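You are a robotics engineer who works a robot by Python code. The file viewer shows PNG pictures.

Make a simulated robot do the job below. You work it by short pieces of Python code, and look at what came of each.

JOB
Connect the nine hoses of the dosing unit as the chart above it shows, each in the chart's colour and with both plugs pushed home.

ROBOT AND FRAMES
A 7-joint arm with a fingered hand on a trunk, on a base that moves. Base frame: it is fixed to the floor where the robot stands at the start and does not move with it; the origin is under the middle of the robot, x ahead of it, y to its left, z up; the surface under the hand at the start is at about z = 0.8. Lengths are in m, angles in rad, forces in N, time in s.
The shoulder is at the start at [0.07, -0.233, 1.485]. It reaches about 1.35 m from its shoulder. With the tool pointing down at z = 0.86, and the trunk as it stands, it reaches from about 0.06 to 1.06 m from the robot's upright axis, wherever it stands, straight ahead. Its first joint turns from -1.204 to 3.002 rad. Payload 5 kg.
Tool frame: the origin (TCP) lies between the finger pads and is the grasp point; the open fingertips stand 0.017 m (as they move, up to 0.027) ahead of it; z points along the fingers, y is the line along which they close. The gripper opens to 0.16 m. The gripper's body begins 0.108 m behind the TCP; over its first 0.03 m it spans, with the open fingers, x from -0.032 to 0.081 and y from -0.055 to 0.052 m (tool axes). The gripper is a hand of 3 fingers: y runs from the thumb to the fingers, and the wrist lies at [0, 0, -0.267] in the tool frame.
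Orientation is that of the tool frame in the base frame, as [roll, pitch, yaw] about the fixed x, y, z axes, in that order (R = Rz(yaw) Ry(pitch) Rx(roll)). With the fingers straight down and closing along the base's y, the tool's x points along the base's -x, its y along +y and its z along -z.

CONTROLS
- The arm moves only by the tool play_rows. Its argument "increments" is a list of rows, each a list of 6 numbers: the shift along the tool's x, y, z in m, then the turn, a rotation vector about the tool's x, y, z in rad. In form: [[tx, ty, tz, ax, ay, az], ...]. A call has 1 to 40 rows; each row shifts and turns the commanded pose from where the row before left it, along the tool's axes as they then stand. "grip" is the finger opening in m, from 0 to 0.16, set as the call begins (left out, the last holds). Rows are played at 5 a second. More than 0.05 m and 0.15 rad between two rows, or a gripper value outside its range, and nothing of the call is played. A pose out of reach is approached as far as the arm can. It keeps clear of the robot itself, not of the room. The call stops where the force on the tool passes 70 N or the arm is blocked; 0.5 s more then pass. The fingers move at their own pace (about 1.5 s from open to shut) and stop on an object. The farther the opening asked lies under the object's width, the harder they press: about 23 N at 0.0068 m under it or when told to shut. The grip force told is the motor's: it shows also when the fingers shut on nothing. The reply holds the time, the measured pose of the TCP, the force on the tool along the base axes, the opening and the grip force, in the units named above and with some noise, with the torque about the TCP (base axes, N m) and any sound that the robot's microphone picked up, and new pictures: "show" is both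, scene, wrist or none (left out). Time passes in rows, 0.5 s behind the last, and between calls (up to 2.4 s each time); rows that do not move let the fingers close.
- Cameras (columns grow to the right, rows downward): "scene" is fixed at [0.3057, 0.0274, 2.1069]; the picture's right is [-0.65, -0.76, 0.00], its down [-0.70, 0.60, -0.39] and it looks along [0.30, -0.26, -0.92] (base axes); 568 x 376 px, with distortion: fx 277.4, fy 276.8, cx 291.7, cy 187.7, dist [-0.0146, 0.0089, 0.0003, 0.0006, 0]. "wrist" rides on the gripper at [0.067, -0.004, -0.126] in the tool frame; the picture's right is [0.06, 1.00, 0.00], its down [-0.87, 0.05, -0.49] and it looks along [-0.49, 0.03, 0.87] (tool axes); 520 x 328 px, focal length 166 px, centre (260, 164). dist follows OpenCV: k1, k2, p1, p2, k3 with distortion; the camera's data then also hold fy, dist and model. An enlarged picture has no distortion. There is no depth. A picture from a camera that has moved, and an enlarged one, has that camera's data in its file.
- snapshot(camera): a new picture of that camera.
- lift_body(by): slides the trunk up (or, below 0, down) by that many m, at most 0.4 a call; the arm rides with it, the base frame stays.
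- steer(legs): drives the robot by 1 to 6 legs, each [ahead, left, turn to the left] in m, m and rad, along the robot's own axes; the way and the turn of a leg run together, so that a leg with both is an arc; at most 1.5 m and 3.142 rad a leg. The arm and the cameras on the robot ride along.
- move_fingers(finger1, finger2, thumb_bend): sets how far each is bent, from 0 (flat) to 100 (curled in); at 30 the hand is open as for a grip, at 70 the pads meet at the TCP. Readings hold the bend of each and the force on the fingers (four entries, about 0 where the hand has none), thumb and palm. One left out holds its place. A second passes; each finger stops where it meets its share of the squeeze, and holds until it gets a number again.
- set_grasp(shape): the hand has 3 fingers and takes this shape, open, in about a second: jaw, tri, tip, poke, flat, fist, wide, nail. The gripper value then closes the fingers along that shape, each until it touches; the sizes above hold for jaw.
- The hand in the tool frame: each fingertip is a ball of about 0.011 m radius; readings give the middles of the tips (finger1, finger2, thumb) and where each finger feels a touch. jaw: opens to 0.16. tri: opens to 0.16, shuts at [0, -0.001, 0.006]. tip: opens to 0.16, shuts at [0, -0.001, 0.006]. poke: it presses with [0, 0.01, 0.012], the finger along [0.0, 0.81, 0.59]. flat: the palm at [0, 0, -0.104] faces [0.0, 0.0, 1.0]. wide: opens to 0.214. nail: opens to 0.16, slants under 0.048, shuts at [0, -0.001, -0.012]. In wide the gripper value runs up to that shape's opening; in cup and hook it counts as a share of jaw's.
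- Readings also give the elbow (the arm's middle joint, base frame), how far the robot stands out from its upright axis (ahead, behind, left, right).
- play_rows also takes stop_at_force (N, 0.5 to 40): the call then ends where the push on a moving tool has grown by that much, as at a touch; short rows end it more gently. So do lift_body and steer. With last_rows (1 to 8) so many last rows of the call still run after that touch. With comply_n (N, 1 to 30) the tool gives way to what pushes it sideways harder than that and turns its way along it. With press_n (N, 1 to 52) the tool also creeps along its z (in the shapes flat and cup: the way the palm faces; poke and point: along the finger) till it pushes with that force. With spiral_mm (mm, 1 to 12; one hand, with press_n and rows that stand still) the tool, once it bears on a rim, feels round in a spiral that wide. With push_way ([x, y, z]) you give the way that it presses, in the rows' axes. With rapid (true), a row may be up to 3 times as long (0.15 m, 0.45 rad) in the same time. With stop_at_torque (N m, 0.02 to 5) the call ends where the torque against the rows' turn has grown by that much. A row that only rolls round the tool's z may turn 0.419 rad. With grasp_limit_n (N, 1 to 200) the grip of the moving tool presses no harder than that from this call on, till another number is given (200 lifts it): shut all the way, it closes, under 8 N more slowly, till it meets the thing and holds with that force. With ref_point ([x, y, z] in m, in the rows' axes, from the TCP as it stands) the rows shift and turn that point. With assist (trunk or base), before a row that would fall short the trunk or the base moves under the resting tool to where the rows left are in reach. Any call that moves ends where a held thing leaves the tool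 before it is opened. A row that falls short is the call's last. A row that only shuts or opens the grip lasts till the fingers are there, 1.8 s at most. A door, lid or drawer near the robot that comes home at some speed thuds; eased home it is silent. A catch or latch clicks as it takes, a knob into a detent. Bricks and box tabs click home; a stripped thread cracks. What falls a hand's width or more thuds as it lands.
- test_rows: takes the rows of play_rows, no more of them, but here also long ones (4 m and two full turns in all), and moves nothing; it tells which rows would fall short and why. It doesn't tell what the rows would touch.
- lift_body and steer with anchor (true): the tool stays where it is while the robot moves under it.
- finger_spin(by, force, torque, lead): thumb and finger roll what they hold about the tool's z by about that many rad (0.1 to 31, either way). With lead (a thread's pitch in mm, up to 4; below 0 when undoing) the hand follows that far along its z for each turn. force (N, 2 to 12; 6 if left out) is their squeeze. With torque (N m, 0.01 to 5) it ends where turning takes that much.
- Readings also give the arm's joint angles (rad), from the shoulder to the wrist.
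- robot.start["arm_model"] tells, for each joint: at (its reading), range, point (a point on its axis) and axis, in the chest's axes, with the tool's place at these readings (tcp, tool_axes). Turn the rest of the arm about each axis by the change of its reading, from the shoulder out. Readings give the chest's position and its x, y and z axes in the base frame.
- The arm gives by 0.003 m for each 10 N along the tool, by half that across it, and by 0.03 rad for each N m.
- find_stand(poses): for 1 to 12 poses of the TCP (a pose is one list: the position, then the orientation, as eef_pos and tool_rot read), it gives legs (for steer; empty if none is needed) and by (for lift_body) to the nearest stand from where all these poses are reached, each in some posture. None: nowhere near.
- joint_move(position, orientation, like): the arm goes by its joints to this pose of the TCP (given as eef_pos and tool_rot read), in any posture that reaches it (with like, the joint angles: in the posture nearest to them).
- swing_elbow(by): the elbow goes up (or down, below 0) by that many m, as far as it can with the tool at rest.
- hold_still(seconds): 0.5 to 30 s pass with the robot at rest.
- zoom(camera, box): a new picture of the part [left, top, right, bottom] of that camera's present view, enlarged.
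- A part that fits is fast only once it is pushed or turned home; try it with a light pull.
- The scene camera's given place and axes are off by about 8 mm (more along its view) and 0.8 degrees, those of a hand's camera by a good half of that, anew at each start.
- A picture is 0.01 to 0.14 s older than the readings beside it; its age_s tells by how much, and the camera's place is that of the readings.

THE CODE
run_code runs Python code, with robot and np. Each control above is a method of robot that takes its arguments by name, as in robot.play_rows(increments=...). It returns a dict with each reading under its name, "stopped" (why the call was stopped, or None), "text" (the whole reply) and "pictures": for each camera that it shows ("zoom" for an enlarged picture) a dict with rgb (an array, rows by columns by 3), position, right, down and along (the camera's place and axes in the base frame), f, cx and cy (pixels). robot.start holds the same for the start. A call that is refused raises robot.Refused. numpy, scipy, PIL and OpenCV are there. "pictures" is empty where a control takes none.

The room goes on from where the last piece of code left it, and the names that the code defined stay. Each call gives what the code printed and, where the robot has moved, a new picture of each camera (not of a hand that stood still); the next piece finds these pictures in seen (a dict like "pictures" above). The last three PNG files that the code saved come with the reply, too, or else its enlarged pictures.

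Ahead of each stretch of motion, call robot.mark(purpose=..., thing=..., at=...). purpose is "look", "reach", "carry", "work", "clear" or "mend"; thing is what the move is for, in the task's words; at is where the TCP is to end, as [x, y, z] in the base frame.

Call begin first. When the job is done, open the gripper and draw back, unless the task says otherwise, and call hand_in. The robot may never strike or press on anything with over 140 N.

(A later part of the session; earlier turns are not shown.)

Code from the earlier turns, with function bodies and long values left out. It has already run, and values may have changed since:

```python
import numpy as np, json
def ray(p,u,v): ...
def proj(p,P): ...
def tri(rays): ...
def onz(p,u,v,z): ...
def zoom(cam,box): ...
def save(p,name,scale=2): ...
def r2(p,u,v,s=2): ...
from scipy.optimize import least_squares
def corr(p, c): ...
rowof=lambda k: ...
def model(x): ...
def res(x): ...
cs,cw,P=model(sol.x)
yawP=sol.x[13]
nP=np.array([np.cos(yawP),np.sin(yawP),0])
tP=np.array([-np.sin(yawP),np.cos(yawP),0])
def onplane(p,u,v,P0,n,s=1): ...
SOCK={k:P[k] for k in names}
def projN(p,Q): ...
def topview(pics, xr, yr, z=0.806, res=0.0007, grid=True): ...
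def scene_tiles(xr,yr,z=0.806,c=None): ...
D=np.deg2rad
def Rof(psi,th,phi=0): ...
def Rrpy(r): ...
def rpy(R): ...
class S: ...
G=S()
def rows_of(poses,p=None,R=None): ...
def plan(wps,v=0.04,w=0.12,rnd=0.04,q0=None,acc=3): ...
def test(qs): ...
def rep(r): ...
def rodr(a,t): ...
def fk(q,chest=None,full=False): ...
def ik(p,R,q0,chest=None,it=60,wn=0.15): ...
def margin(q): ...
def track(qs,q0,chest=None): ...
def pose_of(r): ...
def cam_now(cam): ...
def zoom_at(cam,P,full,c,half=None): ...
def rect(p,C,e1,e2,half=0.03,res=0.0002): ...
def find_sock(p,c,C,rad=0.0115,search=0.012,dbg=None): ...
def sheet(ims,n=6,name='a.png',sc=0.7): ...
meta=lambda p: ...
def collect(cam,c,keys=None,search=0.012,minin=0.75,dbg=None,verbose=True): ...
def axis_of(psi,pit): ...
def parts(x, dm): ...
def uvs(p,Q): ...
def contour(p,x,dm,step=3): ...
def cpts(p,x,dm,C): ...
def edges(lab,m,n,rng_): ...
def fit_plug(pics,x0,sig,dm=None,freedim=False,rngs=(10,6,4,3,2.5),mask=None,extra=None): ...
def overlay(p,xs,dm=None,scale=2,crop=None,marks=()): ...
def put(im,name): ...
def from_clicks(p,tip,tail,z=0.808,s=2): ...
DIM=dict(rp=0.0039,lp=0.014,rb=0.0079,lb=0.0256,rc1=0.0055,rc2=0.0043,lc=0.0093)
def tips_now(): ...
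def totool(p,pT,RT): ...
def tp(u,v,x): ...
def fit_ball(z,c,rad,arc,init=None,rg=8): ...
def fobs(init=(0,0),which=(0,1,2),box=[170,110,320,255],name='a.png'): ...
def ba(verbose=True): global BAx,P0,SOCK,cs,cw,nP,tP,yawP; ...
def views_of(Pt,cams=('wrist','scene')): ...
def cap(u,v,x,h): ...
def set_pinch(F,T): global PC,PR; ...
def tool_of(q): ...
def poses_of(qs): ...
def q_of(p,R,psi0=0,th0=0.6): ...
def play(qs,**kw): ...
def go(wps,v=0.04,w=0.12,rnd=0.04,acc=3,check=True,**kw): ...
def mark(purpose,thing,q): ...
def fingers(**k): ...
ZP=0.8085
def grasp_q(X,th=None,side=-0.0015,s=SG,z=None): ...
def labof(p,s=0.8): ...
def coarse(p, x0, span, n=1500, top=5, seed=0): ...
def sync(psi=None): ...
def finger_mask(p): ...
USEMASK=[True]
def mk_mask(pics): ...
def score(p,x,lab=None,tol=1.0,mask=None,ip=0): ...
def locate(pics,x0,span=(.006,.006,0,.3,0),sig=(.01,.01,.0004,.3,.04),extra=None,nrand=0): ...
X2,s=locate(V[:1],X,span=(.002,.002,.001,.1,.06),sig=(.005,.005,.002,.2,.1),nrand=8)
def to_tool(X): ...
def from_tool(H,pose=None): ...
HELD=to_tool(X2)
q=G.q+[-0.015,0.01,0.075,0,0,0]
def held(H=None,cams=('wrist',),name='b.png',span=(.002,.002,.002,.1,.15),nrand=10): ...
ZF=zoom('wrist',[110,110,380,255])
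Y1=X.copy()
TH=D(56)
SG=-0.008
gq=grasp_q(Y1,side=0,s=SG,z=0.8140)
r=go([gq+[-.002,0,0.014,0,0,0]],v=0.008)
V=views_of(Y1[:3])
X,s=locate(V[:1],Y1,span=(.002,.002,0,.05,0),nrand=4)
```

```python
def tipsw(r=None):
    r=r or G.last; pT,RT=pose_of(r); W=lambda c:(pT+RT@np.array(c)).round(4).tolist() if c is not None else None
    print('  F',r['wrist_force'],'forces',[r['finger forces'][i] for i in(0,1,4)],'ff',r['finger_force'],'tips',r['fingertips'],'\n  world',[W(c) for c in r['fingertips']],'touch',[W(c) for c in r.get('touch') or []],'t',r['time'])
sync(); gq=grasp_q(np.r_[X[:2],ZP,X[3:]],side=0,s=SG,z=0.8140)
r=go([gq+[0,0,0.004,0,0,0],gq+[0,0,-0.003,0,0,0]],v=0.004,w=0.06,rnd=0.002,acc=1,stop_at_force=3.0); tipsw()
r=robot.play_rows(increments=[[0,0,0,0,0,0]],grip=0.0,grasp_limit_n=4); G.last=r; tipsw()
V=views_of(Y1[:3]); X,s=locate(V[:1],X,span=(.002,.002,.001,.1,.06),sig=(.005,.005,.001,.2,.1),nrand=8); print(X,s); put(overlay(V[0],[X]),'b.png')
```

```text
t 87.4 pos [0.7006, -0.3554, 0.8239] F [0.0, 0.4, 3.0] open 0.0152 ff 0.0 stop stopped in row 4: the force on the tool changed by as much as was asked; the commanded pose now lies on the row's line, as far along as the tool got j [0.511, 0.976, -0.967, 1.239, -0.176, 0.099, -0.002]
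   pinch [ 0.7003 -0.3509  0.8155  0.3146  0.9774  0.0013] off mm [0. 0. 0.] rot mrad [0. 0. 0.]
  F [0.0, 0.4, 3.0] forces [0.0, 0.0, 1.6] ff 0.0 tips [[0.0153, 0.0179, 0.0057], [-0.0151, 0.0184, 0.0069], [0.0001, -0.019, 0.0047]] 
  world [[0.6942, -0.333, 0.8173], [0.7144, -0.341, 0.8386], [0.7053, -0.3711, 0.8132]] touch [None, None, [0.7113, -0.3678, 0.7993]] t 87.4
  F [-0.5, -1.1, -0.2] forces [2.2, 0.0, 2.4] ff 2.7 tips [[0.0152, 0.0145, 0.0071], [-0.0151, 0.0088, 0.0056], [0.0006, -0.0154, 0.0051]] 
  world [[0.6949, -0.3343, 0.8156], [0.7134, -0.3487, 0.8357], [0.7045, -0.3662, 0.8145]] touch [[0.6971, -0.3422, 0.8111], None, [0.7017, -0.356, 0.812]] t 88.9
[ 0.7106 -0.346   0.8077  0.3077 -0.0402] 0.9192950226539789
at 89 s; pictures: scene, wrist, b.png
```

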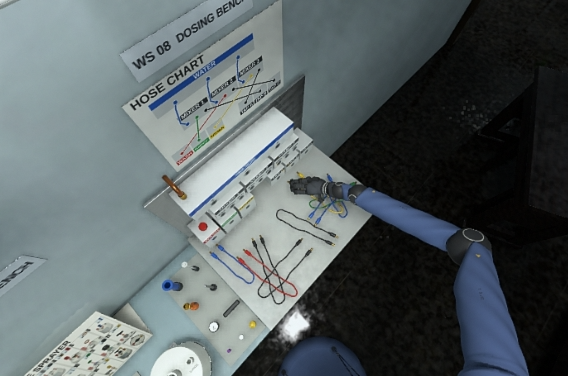

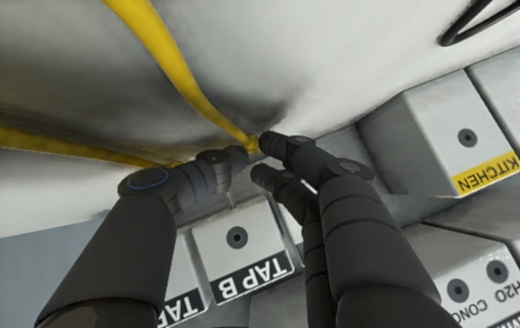

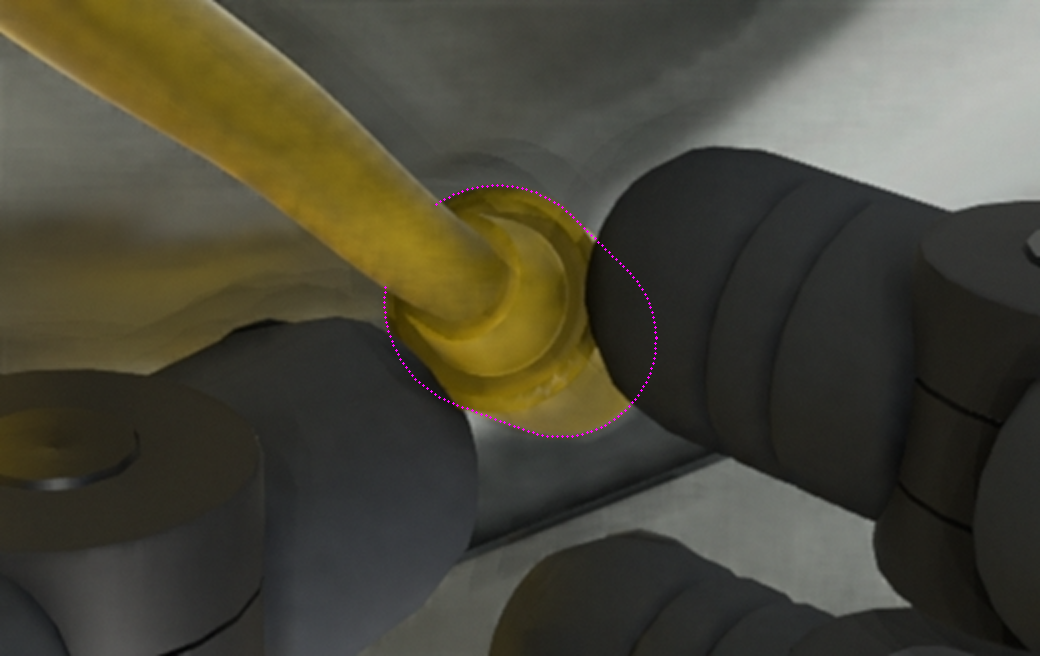

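```python
sync()
r=go([G.q+[0,0,-0.0045,0,0,-0.02]],v=0.0012,w=0.06,acc=1,stop_at_force=8.0); tipsw()
r=robot.hold_still(seconds=0.5); G.last=r; tipsw()
V=views_of(Y1[:3]); X,s=locate(V[:1],X,span=(.002,.002,.001,.1,.06),sig=(.005,.005,.001,.2,.1),nrand=8); print(X,s); put(overlay(V[0],[X]),'b.png')
```

```text
t 90.2 pos [0.7008, -0.3536, 0.8213] F [0.2, 0.0, 4.8] open 0.0051 ff 4.1 stop None j [0.51, 0.972, -0.97, 1.237, -0.168, 0.091, -0.016]
   pinch [ 0.7006 -0.3493  0.8128  0.3158  0.98   -0.0152] off mm [0.9 0.2 1.4] rot mrad [ 4.2 -1.4  1.2]
  F [0.2, 0.0, 4.8] forces [3.8, 0.1, 4.0] ff 4.1 tips [[0.0152, 0.0145, 0.0071], [-0.0151, 0.0088, 0.0056], [-0.0005, -0.0138, 0.0042]] 
  world [[0.6958, -0.334, 0.8122], [0.7141, -0.3481, 0.8327], [0.7053, -0.365, 0.8137]] touch [[0.6975, -0.3418, 0.8094], None, [0.703, -0.3554, 0.8093]] t 90.2
  F [0.7, 0.0, 4.5] forces [3.9, 0.1, 4.0] ff 4.1 tips [[0.0152, 0.0145, 0.0071], [-0.0159, 0.0079, 0.0039], [-0.0005, -0.0138, 0.0042]] 
  world [[0.6959, -0.334, 0.8122], [0.7134, -0.3496, 0.8339], [0.7054, -0.365, 0.8137]] touch [[0.6983, -0.3415, 0.8092], None, [0.7024, -0.3557, 0.8095]] t 90.7
[ 0.7099 -0.3462  0.8071  0.3181  0.0072] 0.9396941022175115
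at 91 s; pictures: scene, wrist, b.png
```

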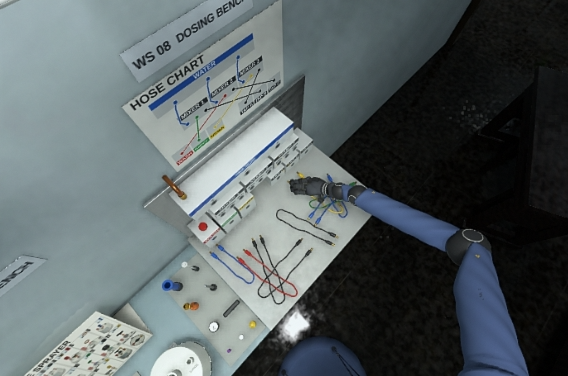

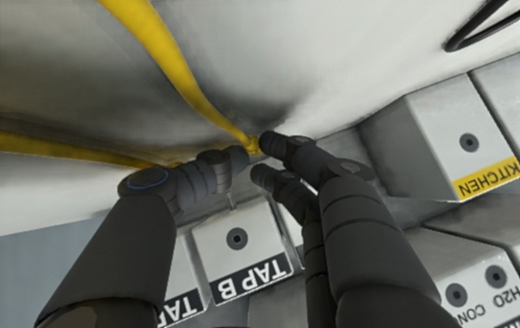

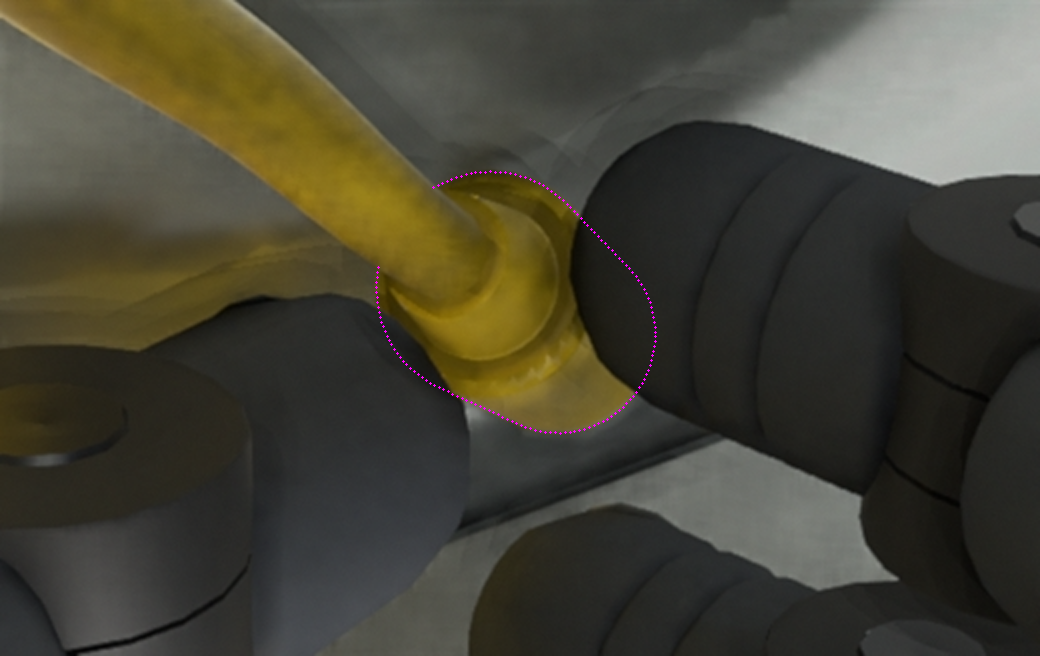

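```python
r=go([G.q+[0,0,-0.003,0,0,0.01]],v=0.0012,w=0.06,acc=1,stop_at_force=8.0); tipsw()
HELD=to_tool(X); sync()
q=G.q+[-0.005,0,0.045,0,0,0]; mark('carry','yellow hose plug',q)
r=go([q],v=0.01); tipsw()
H2,s=held(name='a.png')
r=robot.hold_still(seconds=3); G.last=r; tipsw()
H2,s=held(H2)
```

```text
t 91.7 pos [0.7014, -0.3543, 0.8213] F [0.1, -0.4, 9.2] open 0.0051 ff 3.9 stop None j [0.51, 0.969, -0.969, 1.229, -0.171, 0.101, -0.012]
   pinch [ 0.7012 -0.3499  0.8128  0.315   0.9817 -0.0074] off mm [ 1.4 -0.4  4.5] rot mrad [ 2.6 -3.7  0.4]
  F [0.1, -0.4, 9.2] forces [5.1, 0.0, 6.8] ff 3.9 tips [[0.0152, 0.0154, 0.0065], [-0.0159, 0.0079, 0.0039], [-0.0001, -0.0132, 0.0041]] 
  world [[0.6959, -0.334, 0.8131], [0.7139, -0.3505, 0.8339], [0.7055, -0.3651, 0.8136]] touch [[0.6985, -0.3418, 0.8095], None, [0.705, -0.3583, 0.807]] t 91.7
t 93.5 pos [0.696, -0.3541, 0.8624] F [-0.7, 0.0, -0.7] open 0.0047 ff 4.0 stop None j [0.506, 1.028, -0.946, 1.332, -0.199, 0.052, 0.023]
   pinch [ 0.6958 -0.3497  0.8539  0.3151  0.9776 -0.0074] off mm [-0.4  0.2 -3.9] rot mrad [-1.3  3.9  0.1]
  F [-0.7, 0.0, -0.7] forces [2.9, 0.0, 3.0] ff 4.0 tips [[0.0158, 0.0131, 0.0076], [-0.0159, 0.0079, 0.0039], [0.0011, -0.0144, 0.0059]] 
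  world [[0.691, -0.3354, 0.8522], [0.7086, -0.3502, 0.8749], [0.7007, -0.3651, 0.8524]] touch [[0.6931, -0.3433, 0.8486], None, [0.6969, -0.3572, 0.8501]] t 93.5
held [ 0.7044 -0.3463  0.8468  0.3191  0.0967] score 0.92 in tool mm [ 8.1  0.1 17.6] [-0.58   0.265  0.77 ]
  F [1.1, 0.8, -0.7] forces [2.9, 0.1, 3.0] ff 3.7 tips [[0.0158, 0.0131, 0.0076], [-0.0159, 0.0079, 0.0039], [0.0011, -0.0144, 0.0059]] 
  world [[0.691, -0.3352, 0.8518], [0.7086, -0.35, 0.8745], [0.7007, -0.3649, 0.8519]] touch [[0.6937, -0.3429, 0.8486], None, [0.6972, -0.357, 0.8494]] t 96.5
held [ 0.7035 -0.3463  0.8467  0.3185  0.0923] score 0.94 in tool mm [ 8.4  0.1 16.7] [-0.58   0.264  0.771]
at 97 s; pictures: scene, wrist, a.png, b.png
```

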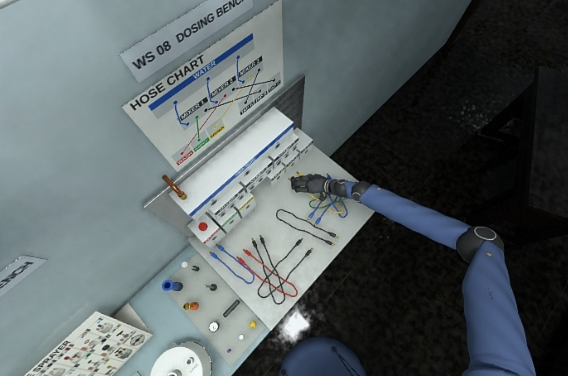

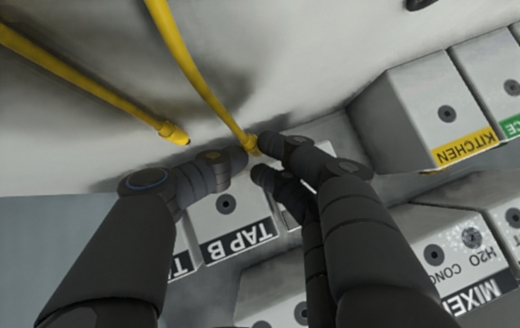

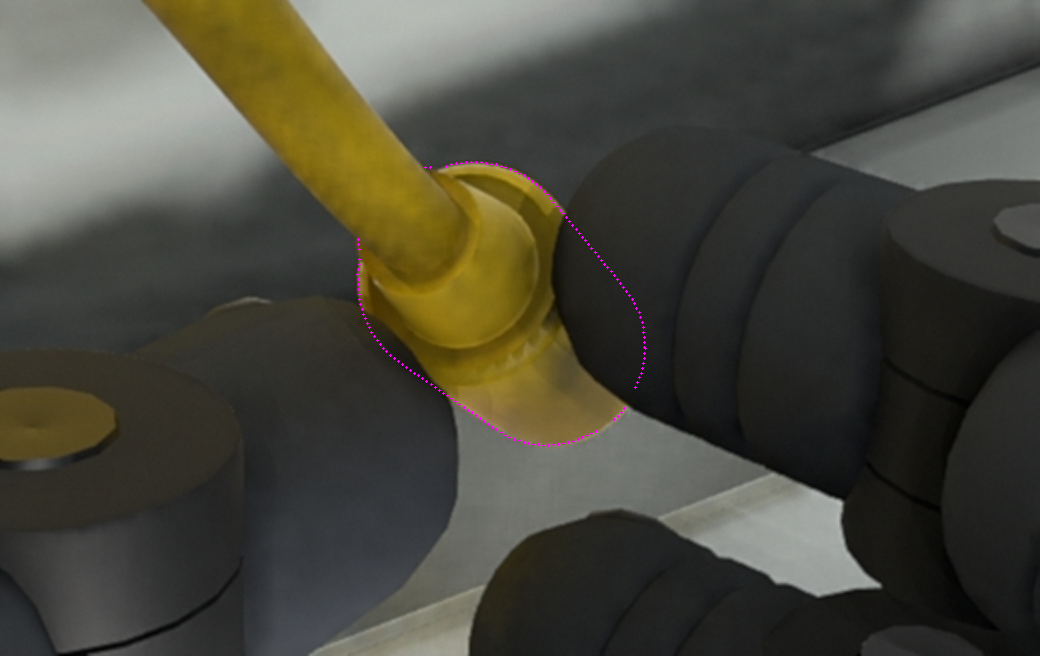

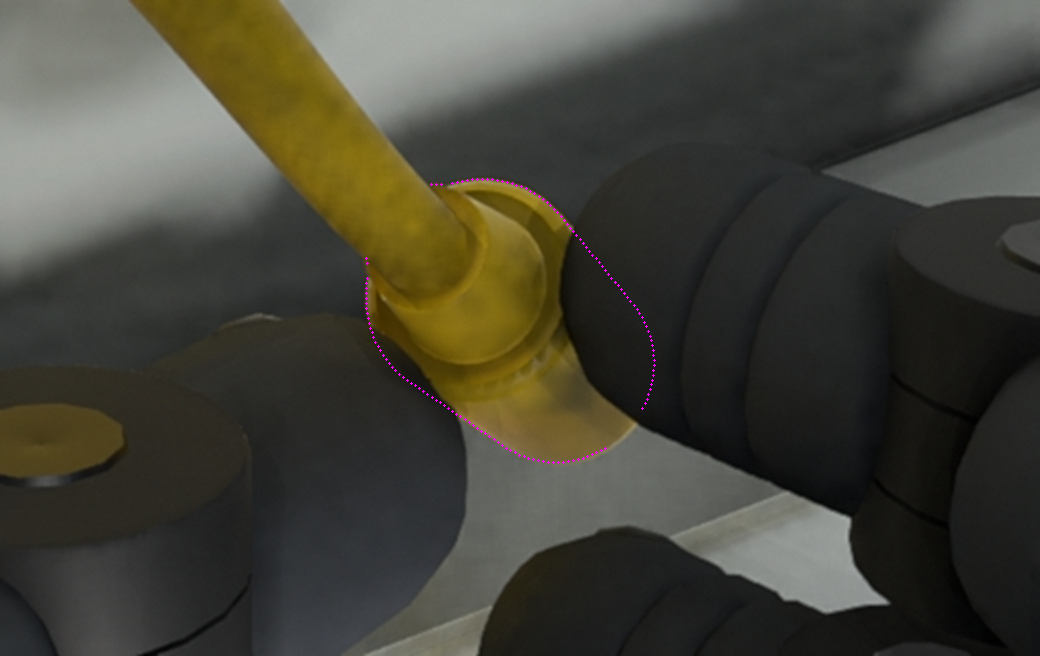

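```python
r=robot.play_rows(increments=[[0,0,0,0,0,0]]*3,grip=0.0,grasp_limit_n=12); G.last=r; tipsw()
r=robot.hold_still(seconds=1); G.last=r; tipsw()
H2,s=held(H2); HELD=H2
```

```text
F [-0.5, -0.4, -0.3] forces [8.1, 0.1, 8.0] ff 11.9 tips [[0.0158, 0.0131, 0.0076], [-0.0155, 0.0031, 0.0027], [0.0007, -0.0132, 0.0044]] 
  world [[0.691, -0.3352, 0.8518], [0.7078, -0.3547, 0.8729], [0.6997, -0.3643, 0.8536]] touch [[0.6924, -0.3431, 0.8495], None, [0.6985, -0.3573, 0.851]] t 97.2
  F [-0.1, -0.7, -0.3] forces [8.1, 0.0, 8.2] ff 12.0 tips [[0.0158, 0.0131, 0.0076], [-0.0154, 0.0022, 0.0033], [0.0007, -0.0132, 0.0044]] 
  world [[0.691, -0.3352, 0.8518], [0.7082, -0.3553, 0.8721], [0.6997, -0.3643, 0.8536]] touch [[0.6923, -0.3431, 0.8496], None, [0.6977, -0.3561, 0.8511]] t 98.3
held [ 0.7031 -0.3451  0.8472  0.3451  0.106 ] score 0.95 in tool mm [ 8.5  1.4 16.4] [-0.576  0.293  0.763]
at 98 s; pictures: scene, wrist, b.png
```

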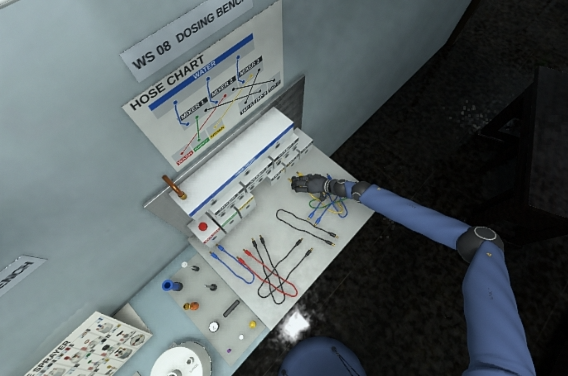

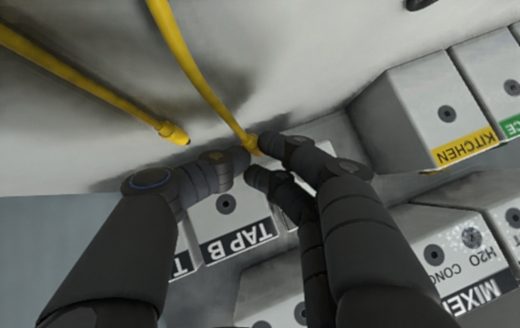

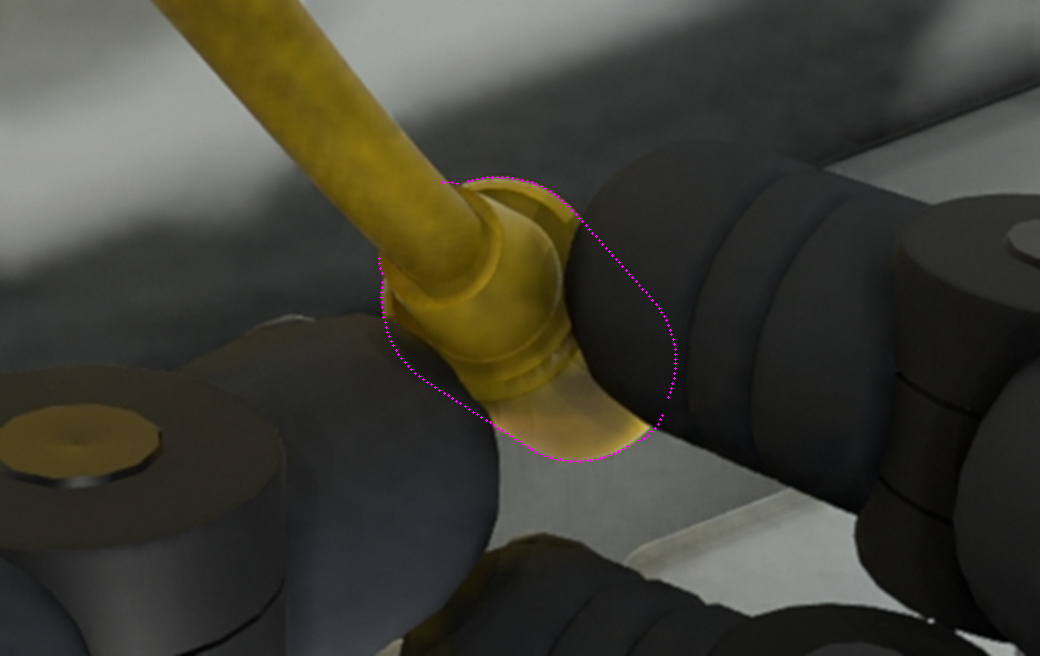

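```python
def q_for(center,H,psi=None,pit=0.0,phi=0.0):
    psi=yawP if psi is None else psi; a=axis_of(psi,pit)
    f=lambda y:(Rof(y[0],y[1],phi)@PR.T@H[1]-a)
    y=least_squares(f,[psi,TH]).x; R=Rof(y[0],y[1],phi)@PR.T
    return np.r_[center-R@H[0]+R@PC,y[0],y[1],phi]
LT=DIM['lb']/2+DIM['lp']
def front(k,gap,H=None,off=(0,0,0),phi=0.0,pit=0.0): return q_for(SOCK[k]+np.array(off)-axis_of(yawP,pit)*(LT+gap),H or HELD,phi=phi,pit=pit)
sync(); q=front('KIT',0.018); print(q)
mark('carry','yellow hose plug to KITCHEN',q)
mid=(G.q+q)/2; mid[0]-=0.025; mid[2]=0.895
r=go([mid,q-np.r_[nP*0.015,0,0,0],q],v=0.03,rnd=0.05); tipsw()
H2,s=held(HELD,cams=('wrist',))
print(collect('wrist',cw,keys=['KIT','SURF','M1O','M1C','M2H','TA','WASH','M1H'],search=0.005))
save(zoom('scene',[200,150,370,290]),'a.png'); save(zoom('wrist',[190,110,320,200]),'c.png')
```

```text
[ 0.6802 -0.102   0.8921  0.067   0.8679  0.    ]
t 100.9 pos [0.6797, -0.107, 0.8989] F [-0.3, 0.6, 0.2] open 0.002 ff 12.1 stop None j [0.515, 0.852, -0.953, 1.71, -0.216, -0.696, 0.197]
   pinch [ 0.6796 -0.1027  0.8904  0.0728  0.8724 -0.0015] off mm [-0.6 -0.7 -1.7] rot mrad [-1.2 -4.5  5.8]
  F [-0.3, 0.6, 0.2] forces [8.1, 0.0, 8.6] ff 12.1 tips [[0.0151, 0.0118, 0.0064], [-0.0154, 0.0022, 0.0033], [0.0007, -0.0132, 0.0044]] 
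  world [[0.6776, -0.0893, 0.8895], [0.6922, -0.1112, 0.9078], [0.68, -0.1181, 0.8904]] touch [[0.6795, -0.0958, 0.8866], None, [0.6807, -0.1102, 0.8877]] t 100.9
held [ 0.6934 -0.1013  0.8837  0.1885  0.1309] score 0.86 in tool mm [ 4.   1.9 20.8] [-0.61   0.413  0.676]
KIT [-0.1  0.8 -0.3] 0.0122 26 0.39 False
SURF [ 0. -0. -0.] 0.0120 80 1.00 True
M1O [ 0.4 -4.4  3. ] 0.0122 4 0.35 False
M1C [-0.3  3.4  3.2] 0.0100 1 0.35 False
M2H [-0.1  1.1 -1.1] 0.0121 89 1.00 True
TA [ 0.4 -4.6  3. ] 0.0115 -0 0.28 False
WASH [ 0.1 -1.   0. ] 0.0120 85 1.00 True
M1H [ 0.  -0.1 -1.2] 0.0120 85 1.00 True
4
at 102 s; pictures: scene, wrist, b.png, a.png, c.png
```

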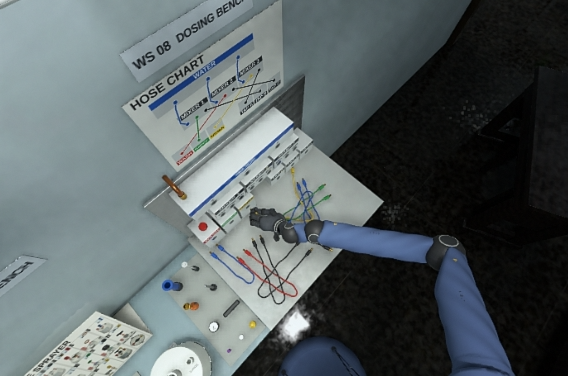

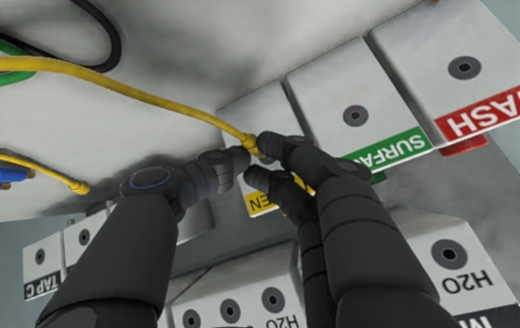

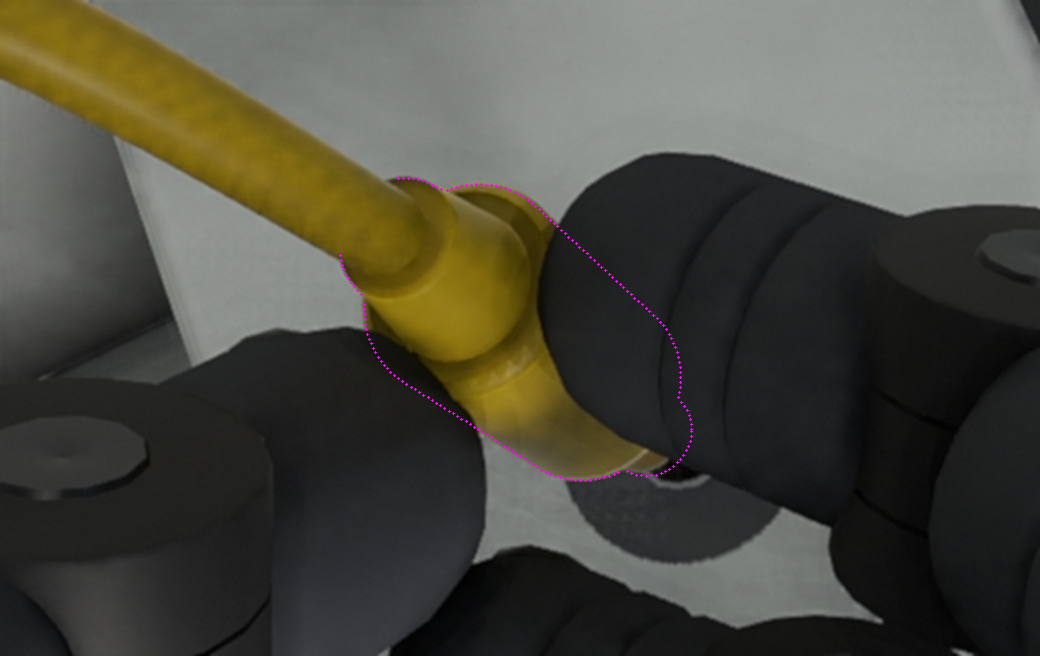

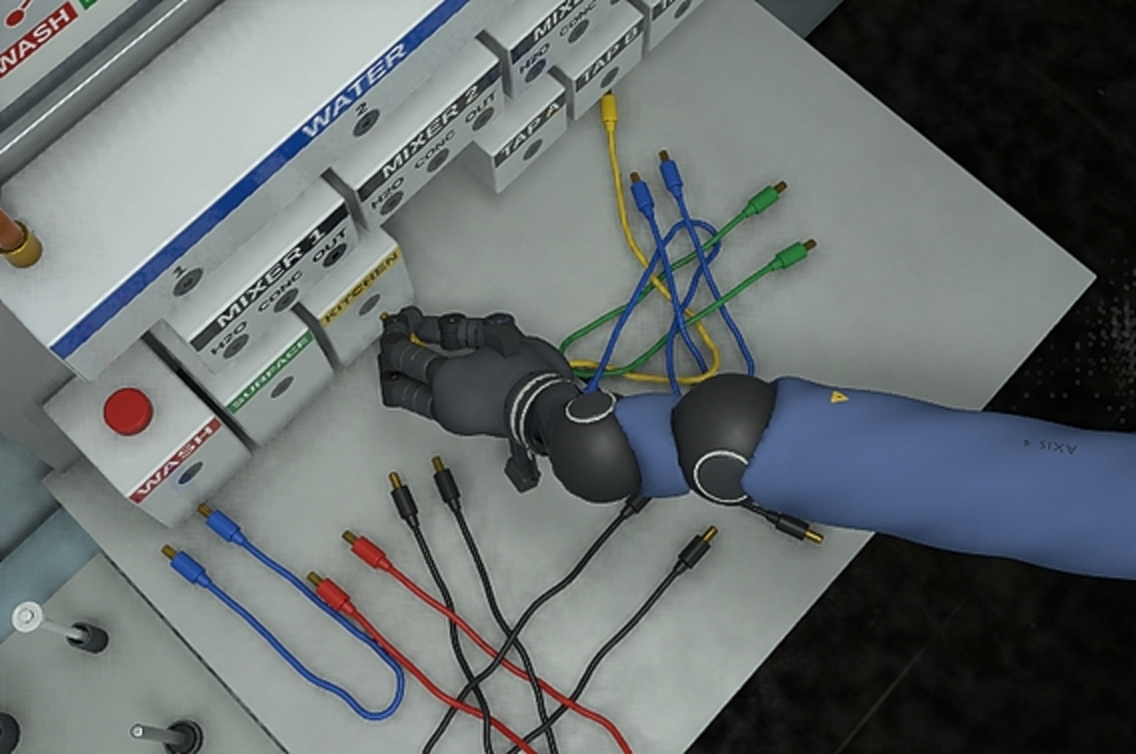

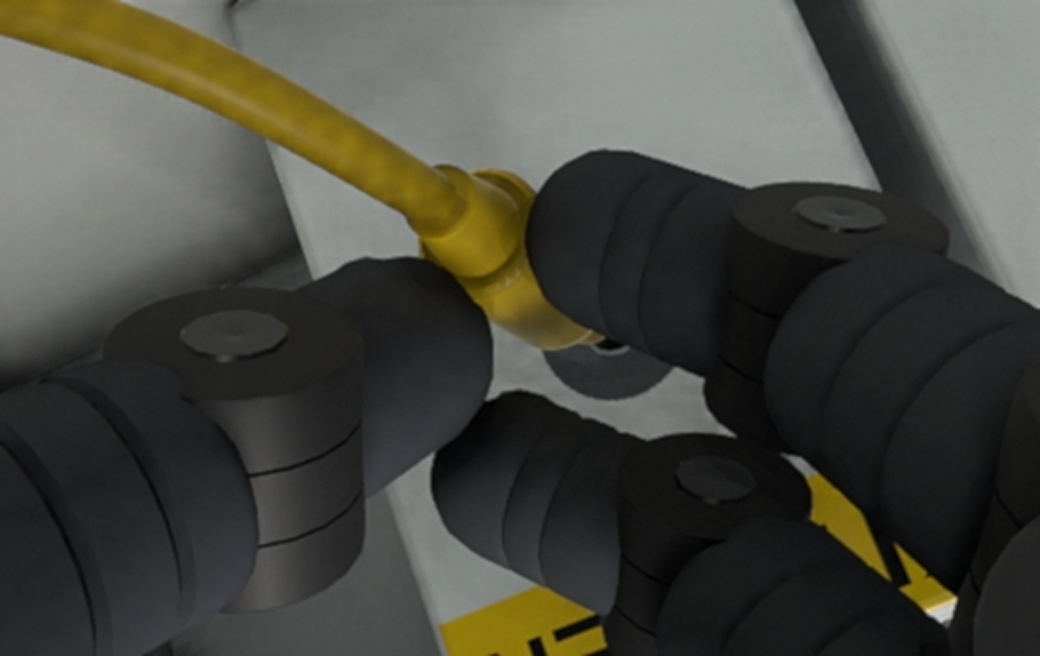

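```python
HELD=H2; ba()
sync(); q=front('KIT',0.007); print(q)
r=go([q],v=0.006,w=0.04); tipsw()
H2,s=held(HELD,cams=('wrist',)); X=from_tool(H2)
def tip_err(X,k):
    t=X[:3]+axis_of(X[3],X[4])*LT-SOCK[k]; print('tip rel socket mm: in %.1f left %.1f up %.1f | yaw %.3f pitch %.3f'%(t@nP*1000,t@tP*1000,t[2]*1000,X[3]-yawP,X[4])); return t
tip_err(X,'KIT')
V=views_of(X[:3],('scene',)); put(overlay(V[0],[X],scale=4,marks=[SOCK['KIT']])[500:1000,800:1500],'a.png')
```

```text
cs [-0.0164  0.0128  0.001  -0.0003  0.0033  0.0054] cw [ 0.0018 -0.0015 -0.0036  0.0057 -0.0022  0.004 ] yaw 0.0952 rms 0.16 finger res mm [-0.4 -0.5  0.5 -0.1  0.2 -0.2]
depth [0.7347 0.7347 0.7347 0.7347] z [0.8851 1.0273 1.1725 0.8878]
moved mm [0.4798 0.1501 0.1886]
views mrad/mm [[-0.3  0.8 -0.3  0.3  0.1 -0. ]
 [-0.2 -0.6  0.6  0.1  0.2  0.3]
 [ 0.4 -0.5 -0.2 -0.1 -0.2  0.2]
 [-0.1  0.2 -0.1 -0.3  0.2 -0.6]]
[ 0.6863 -0.0984  0.8936 -0.0192  0.7405  0.    ]
t 102.9 pos [0.6818, -0.1038, 0.9009] F [-0.4, 0.8, -0.6] open 0.0001 ff 12.5 stop stopped in row 5: the held thing left the tool; the commanded pose is now the measured one j [0.529, 0.833, -0.932, 1.71, -0.297, -0.752, 0.264]
   pinch [ 0.6815 -0.0995  0.8924  0.0318  0.8302  0.0015] off mm [0. 0. 0.] rot mrad [0. 0. 0.]
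  F [-0.4, 0.8, -0.6] forces [0.1, 0.0, 0.0] ff 12.5 tips [[0.0156, 0.0058, 0.0035], [-0.0157, 0.0048, 0.0043], [0.0004, -0.0082, 0.0028]] 
  world [[0.676, -0.0913, 0.8909], [0.6961, -0.1063, 0.9098], [0.6815, -0.1107, 0.8956]] touch [] t 102.9
held [ 0.6961 -0.0957  0.8923  0.148   0.2785] score 0.57 in tool mm [ 0.1  7.5 17. ] [-0.708  0.473  0.525]
tip rel socket mm: in -10.8 left 4.1 up 14.6 | yaw 0.053 pitch 0.279
at 103 s; pictures: scene, wrist, b.png, a.png
```

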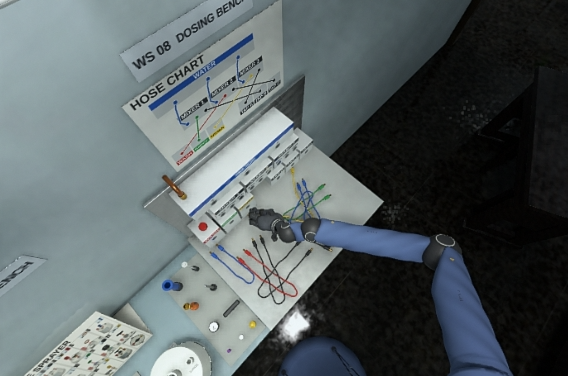

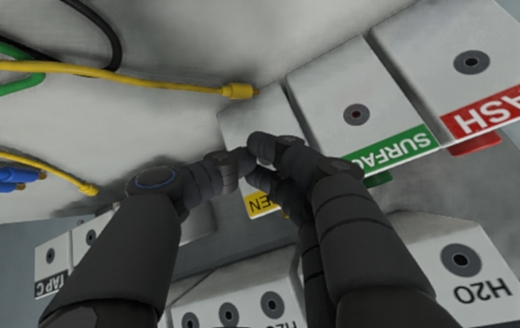

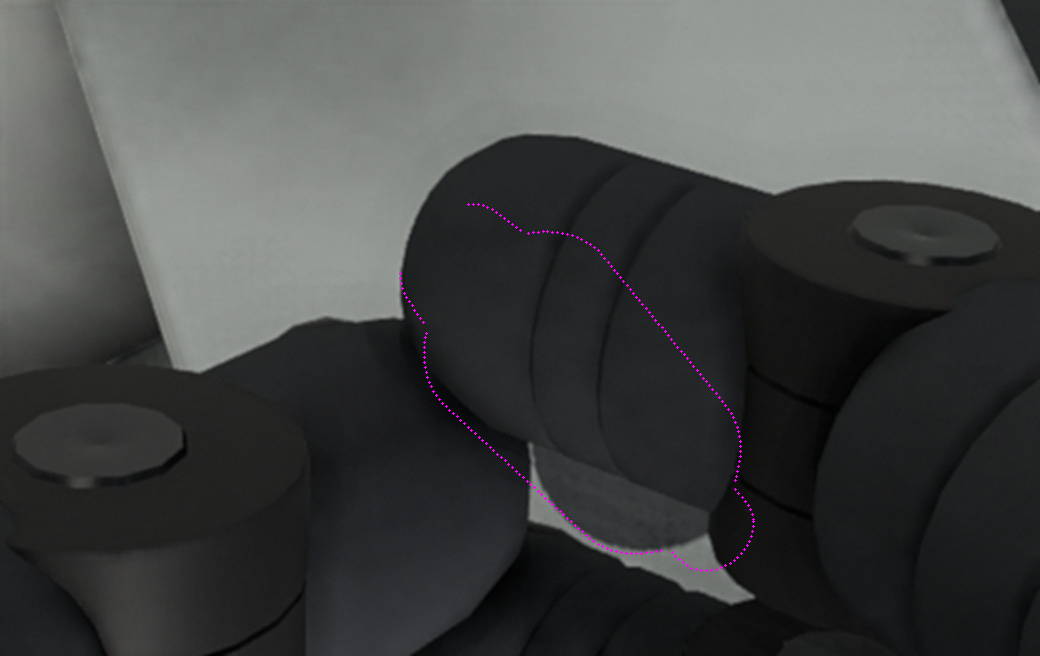

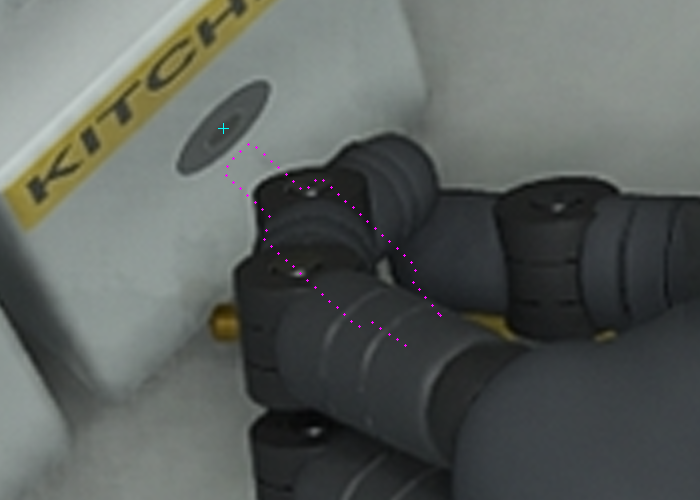

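```python
fw=corr(seen['wrist'],cw)
X0=from_clicks(fw,(258,93),(221,91),s=1); print(X0)
V=views_of(X0[:3]); X,s=locate(V[:1],X0,span=(.01,.01,0,.4,0)); print(X,s); put(overlay(V[0],[X]),'a.png')
print('centre to panel',(SOCK['KIT']-X[:3])@nP,'tip',(SOCK['KIT']-X[:3]-axis_of(X[3],0)*LT)@nP)
Y1=X.copy(); Y1[2]=0.808
```

```text
[ 0.7114 -0.0962  0.808   0.8898  0.    ]
[ 0.7066 -0.095   0.8114  0.8213 -0.1048] 0.9444444444444444
centre to panel 0.026044435150596148 tip 0.0060032765277021225
at 103 s; pictures: a.png
```

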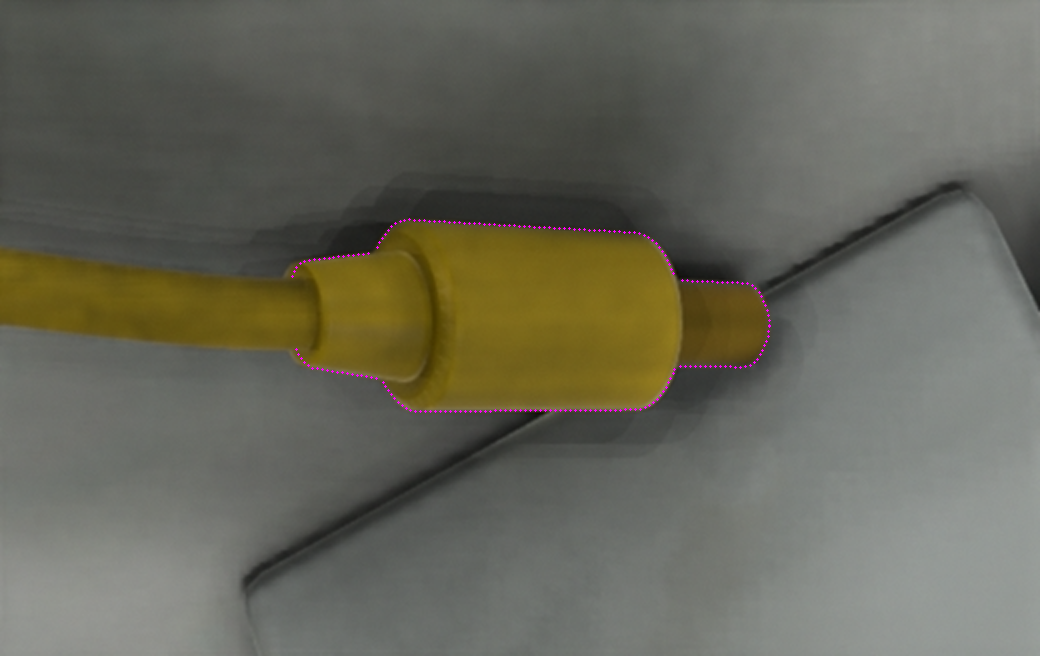

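```python
PC=np.array([0,0,-0.012]); PR=np.eye(3); sync(); print(G.q)
def reach(wps,q0=None,**k):
    qs=plan(wps,v=0.045,w=0.14,q0=q0,**k); rows=rows_of(poses_of(qs))
    if len(rows)>40:
        qs=qs[np.linspace(0,len(qs)-1,40).round().astype(int)]; rows=rows_of(poses_of(qs))
    return len(qs),robot.test_rows(increments=rows)['text'].split('\nfingertips')[0]
for psi in(-160,200):
    print(psi,reach([[0.6,-0.12,0.97,0,D(20),0],[0.40,-0.31,0.93,D(psi),D(5),0],[0.40,-0.31,0.815,D(psi),D(5),0]]))
for nm,x,y in(('c',0.55,-0.2),('l',0.5,0.1),('r',0.5,-0.5),('n',0.35,-0.1)):
    for psi in(-180,-150,-120,150,180,210):
        print(nm,psi,reach([[0.6,-0.12,0.97,0,D(20),0],[x,y,0.93,D(psi),D(5),0],[x,y,0.815,D(psi),D(5),0]])[1][:110])
```

```text
[ 0.673  -0.1048  0.909  -0.2782  0.7535  0.3936]
-160 (28, 'would fall short: row 23, 24, 25 (row 23: joint 5, 7 at its end (1 is at the shoulder); short by 0.012 m and 0.122 rad; another posture of the arm reaches the last pose; with assist the robot looks for a place from which the rows are in reach)')
200 (34, 'every row is in reach')
c -180 would fall short: row 22, 23, 24, 25, 26, 27 (row 22: joint 5, 7 at its end (1 is at the shoulder); short by 0
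c -150 would fall short: row 22, 23 (row 22: joint 5, 7 at its end (1 is at the shoulder); short by 0.004 m and 0.07 
c -120 every row is in reach
c 150 every row is in reach
c 180 every row is in reach
c 210 every row is in reach
l -180 would fall short: row 19, 20, 21, 22, 23, 24, 25, 26, 27 (row 19: joint 5, 7 at its end (1 is at the shoulder)
l -150 would fall short: row 19, 20, 21, 22, 23, 24 (row 19: joint 5, 7 at its end (1 is at the shoulder); short by 0
l -120 would fall short: row 19, 20 (row 19: joint 5, 7 at its end (1 is at the shoulder); short by 0.012 m and 0.105
l 150 every row is in reach
l 180 every row is in reach
l 210 every row is in reach
r -180 every row is in reach
r -150 every row is in reach
r -120 every row is in reach
r 150 every row is in reach
r 180 every row is in reach
r 210 would fall short: row 31, 32 (row 31: joint 3, 7 at its end (1 is at the shoulder); short by 0.006 m and 0.052
n -180 would fall short: row 19, 20, 21, 22, 23, 24, 25, 26, 27 (row 19: joint 5, 7 at its end (1 is at the shoulder)
n -150 would fall short: row 20, 21, 22, 23, 24 (row 20: joint 5, 7 at its end (1 is at the shoulder); short by 0.012
n -120 would fall short: row 19, 20 (row 19: joint 5, 7 at its end (1 is at the shoulder); short by 0.007 m and 0.052
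n 150 every row is in reach
n 180 every row is in reach
n 210 every row is in reach
at 103 s; pictures: scene, wrist
```

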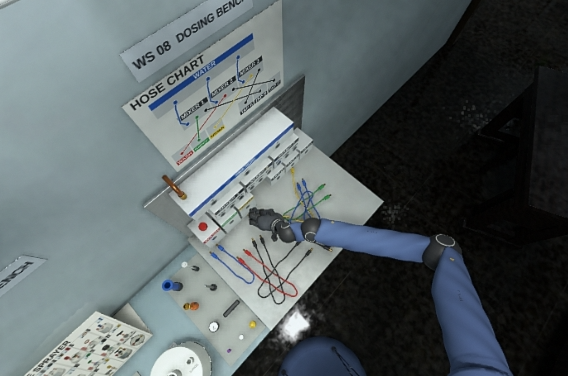

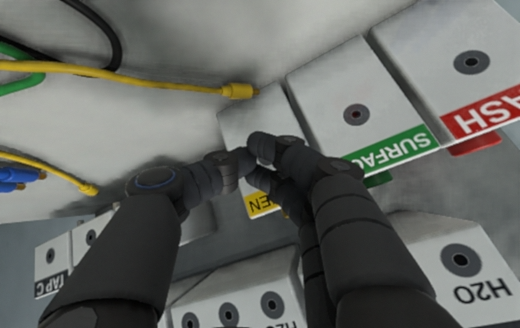

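```python
q=np.array([0.40,-0.30,0.90,D(200),D(4),0])
mark('reach','black hose plug',q)
r=go([[0.62,-0.12,0.96,0.1,D(25),0],q],v=0.035,w=0.13,rnd=0.06,grip=0.06,grasp_limit_n=200)
r=robot.set_grasp(shape='nail'); G.last=r
def scene_map(name='a.png',xr=(0.27,0.80),yr=(-0.68,0.22)):
    tiles=[zoom('scene',[u,v,u+95,v+63]) for u,v in [(195,225),(225,265),(255,220),(290,205),(295,160),(250,175),(215,195),(270,245),(265,135)]]
    tv=topview([corr(t,cs) for t in tiles],xr,yr,z=0.807); put(tv,name); return tv
scene_map()
save(zoom('wrist',[130,20,390,200]),'b.png')
```

```text
t 110.0 pos [0.3995, -0.3037, 0.8884] F [0.1, 0.6, -0.6] open 0.0586 ff 0.1 stop None j [1.203, 1.133, -1.695, 1.791, -1.222, -0.239, -2.869]
   pinch [ 0.4003 -0.3034  0.9004  3.4958  0.069   0.0036] off mm [ 0.3 -3.4  0.4] rot mrad [-3.1 -2.   5.2]
at 111 s; pictures: scene, wrist, a.png, b.png
```

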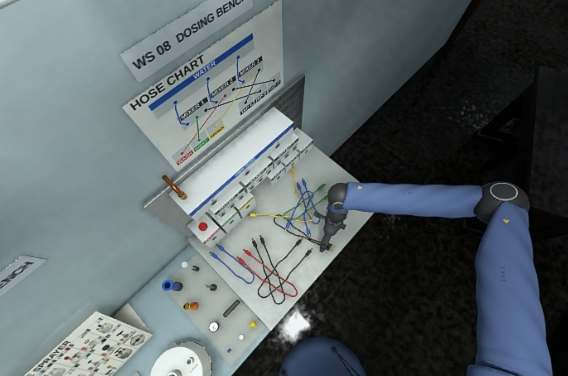

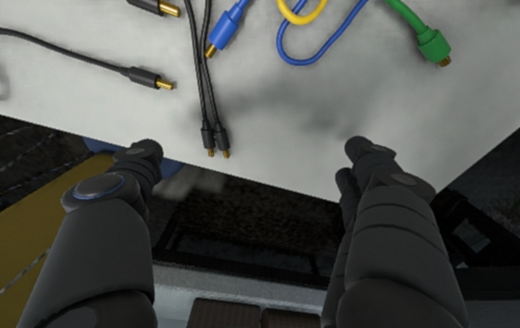

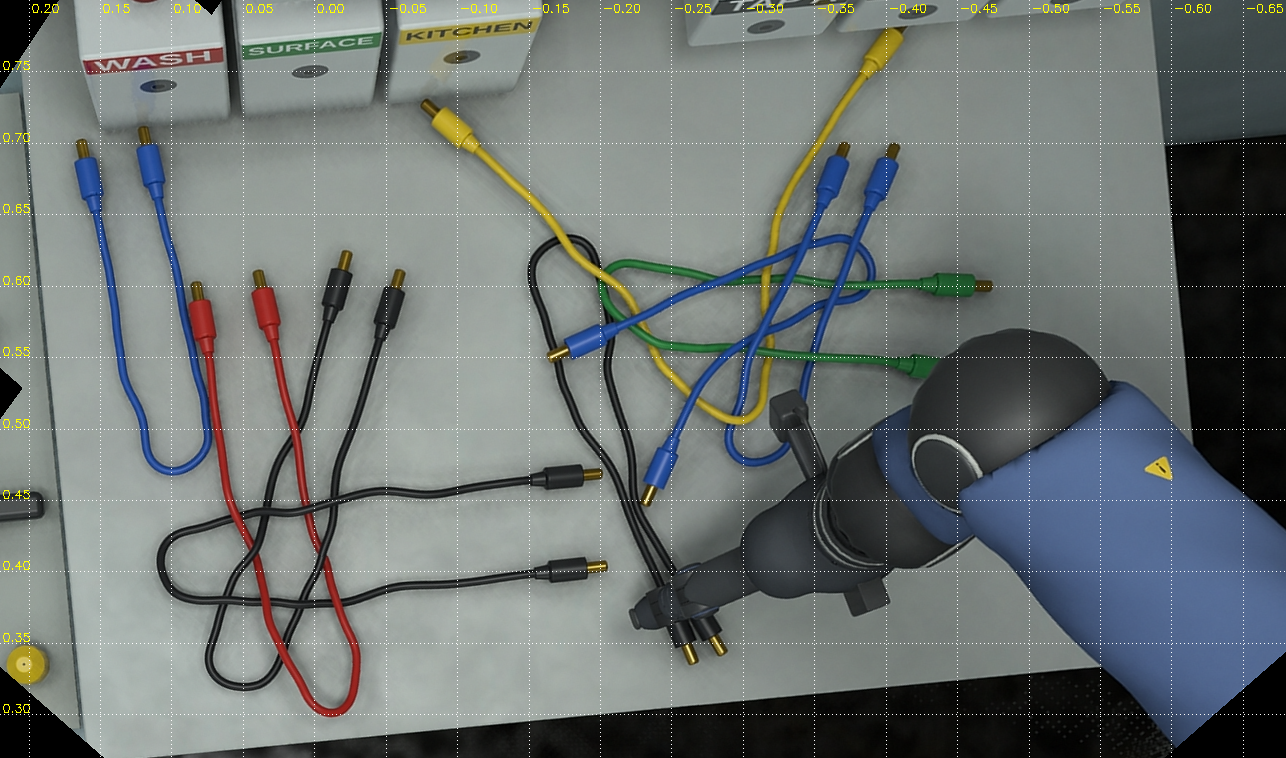

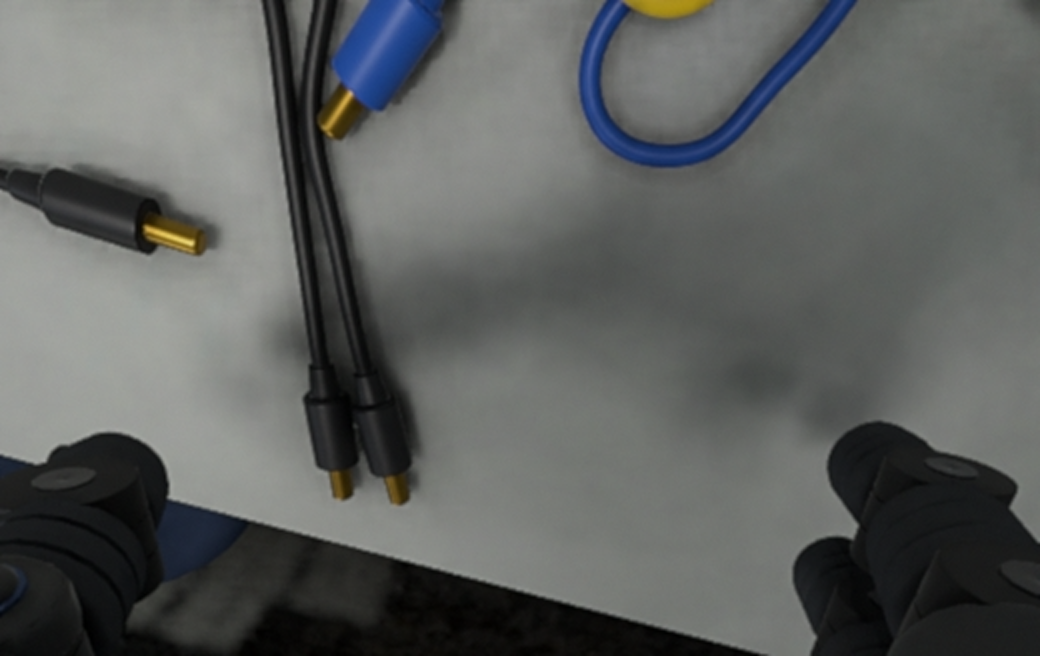

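```python
THN=D(5)
q=np.array([0.468,-0.160,0.865,D(-87),THN,0]); sync()
mark('reach','black hose plug',q)
r=go([[0.44,-0.22,0.91,D(20),THN,0],q],v=0.035,w=0.14,rnd=0.06,grip=0.027); print(r['fingertips'])
def find(x,y,psi,name='b.png',span=(.008,.008,0,.25,0),cams=('wrist',),z=0.808):
    X0=np.array([x,y,z,psi,0]); V=views_of(X0[:3],cams); X,s=locate(V,X0,span=span); print('plug',X.round(4),'score %.2f'%s)
    put(np.hstack([overlay(v,[X])[:656] for v in V]),name); return X,s
X,s=find(0.467,-0.175,D(-87))
```

```text
t 119.0 pos [0.4682, -0.16, 0.8532] F [-0.4, 0.0, 0.6] open 0.0278 ff 0.0 stop None j [1.124, 0.866, -1.611, 1.719, -1.29, -0.408, 2.342]
   pinch [ 0.4681 -0.159   0.8652 -1.5235  0.087   0.0006] off mm [0.1 1.  0.2] rot mrad [ 0.3 -0.6 -5.1]
[[0.0156, 0.0243, -0.0114], [-0.0151, 0.0238, -0.0124], [-0.0004, -0.0265, -0.0135]]
plug [ 0.4658 -0.1732  0.8038 -1.4558  0.0137] score 0.88
at 119 s; pictures: scene, wrist, b.png
```

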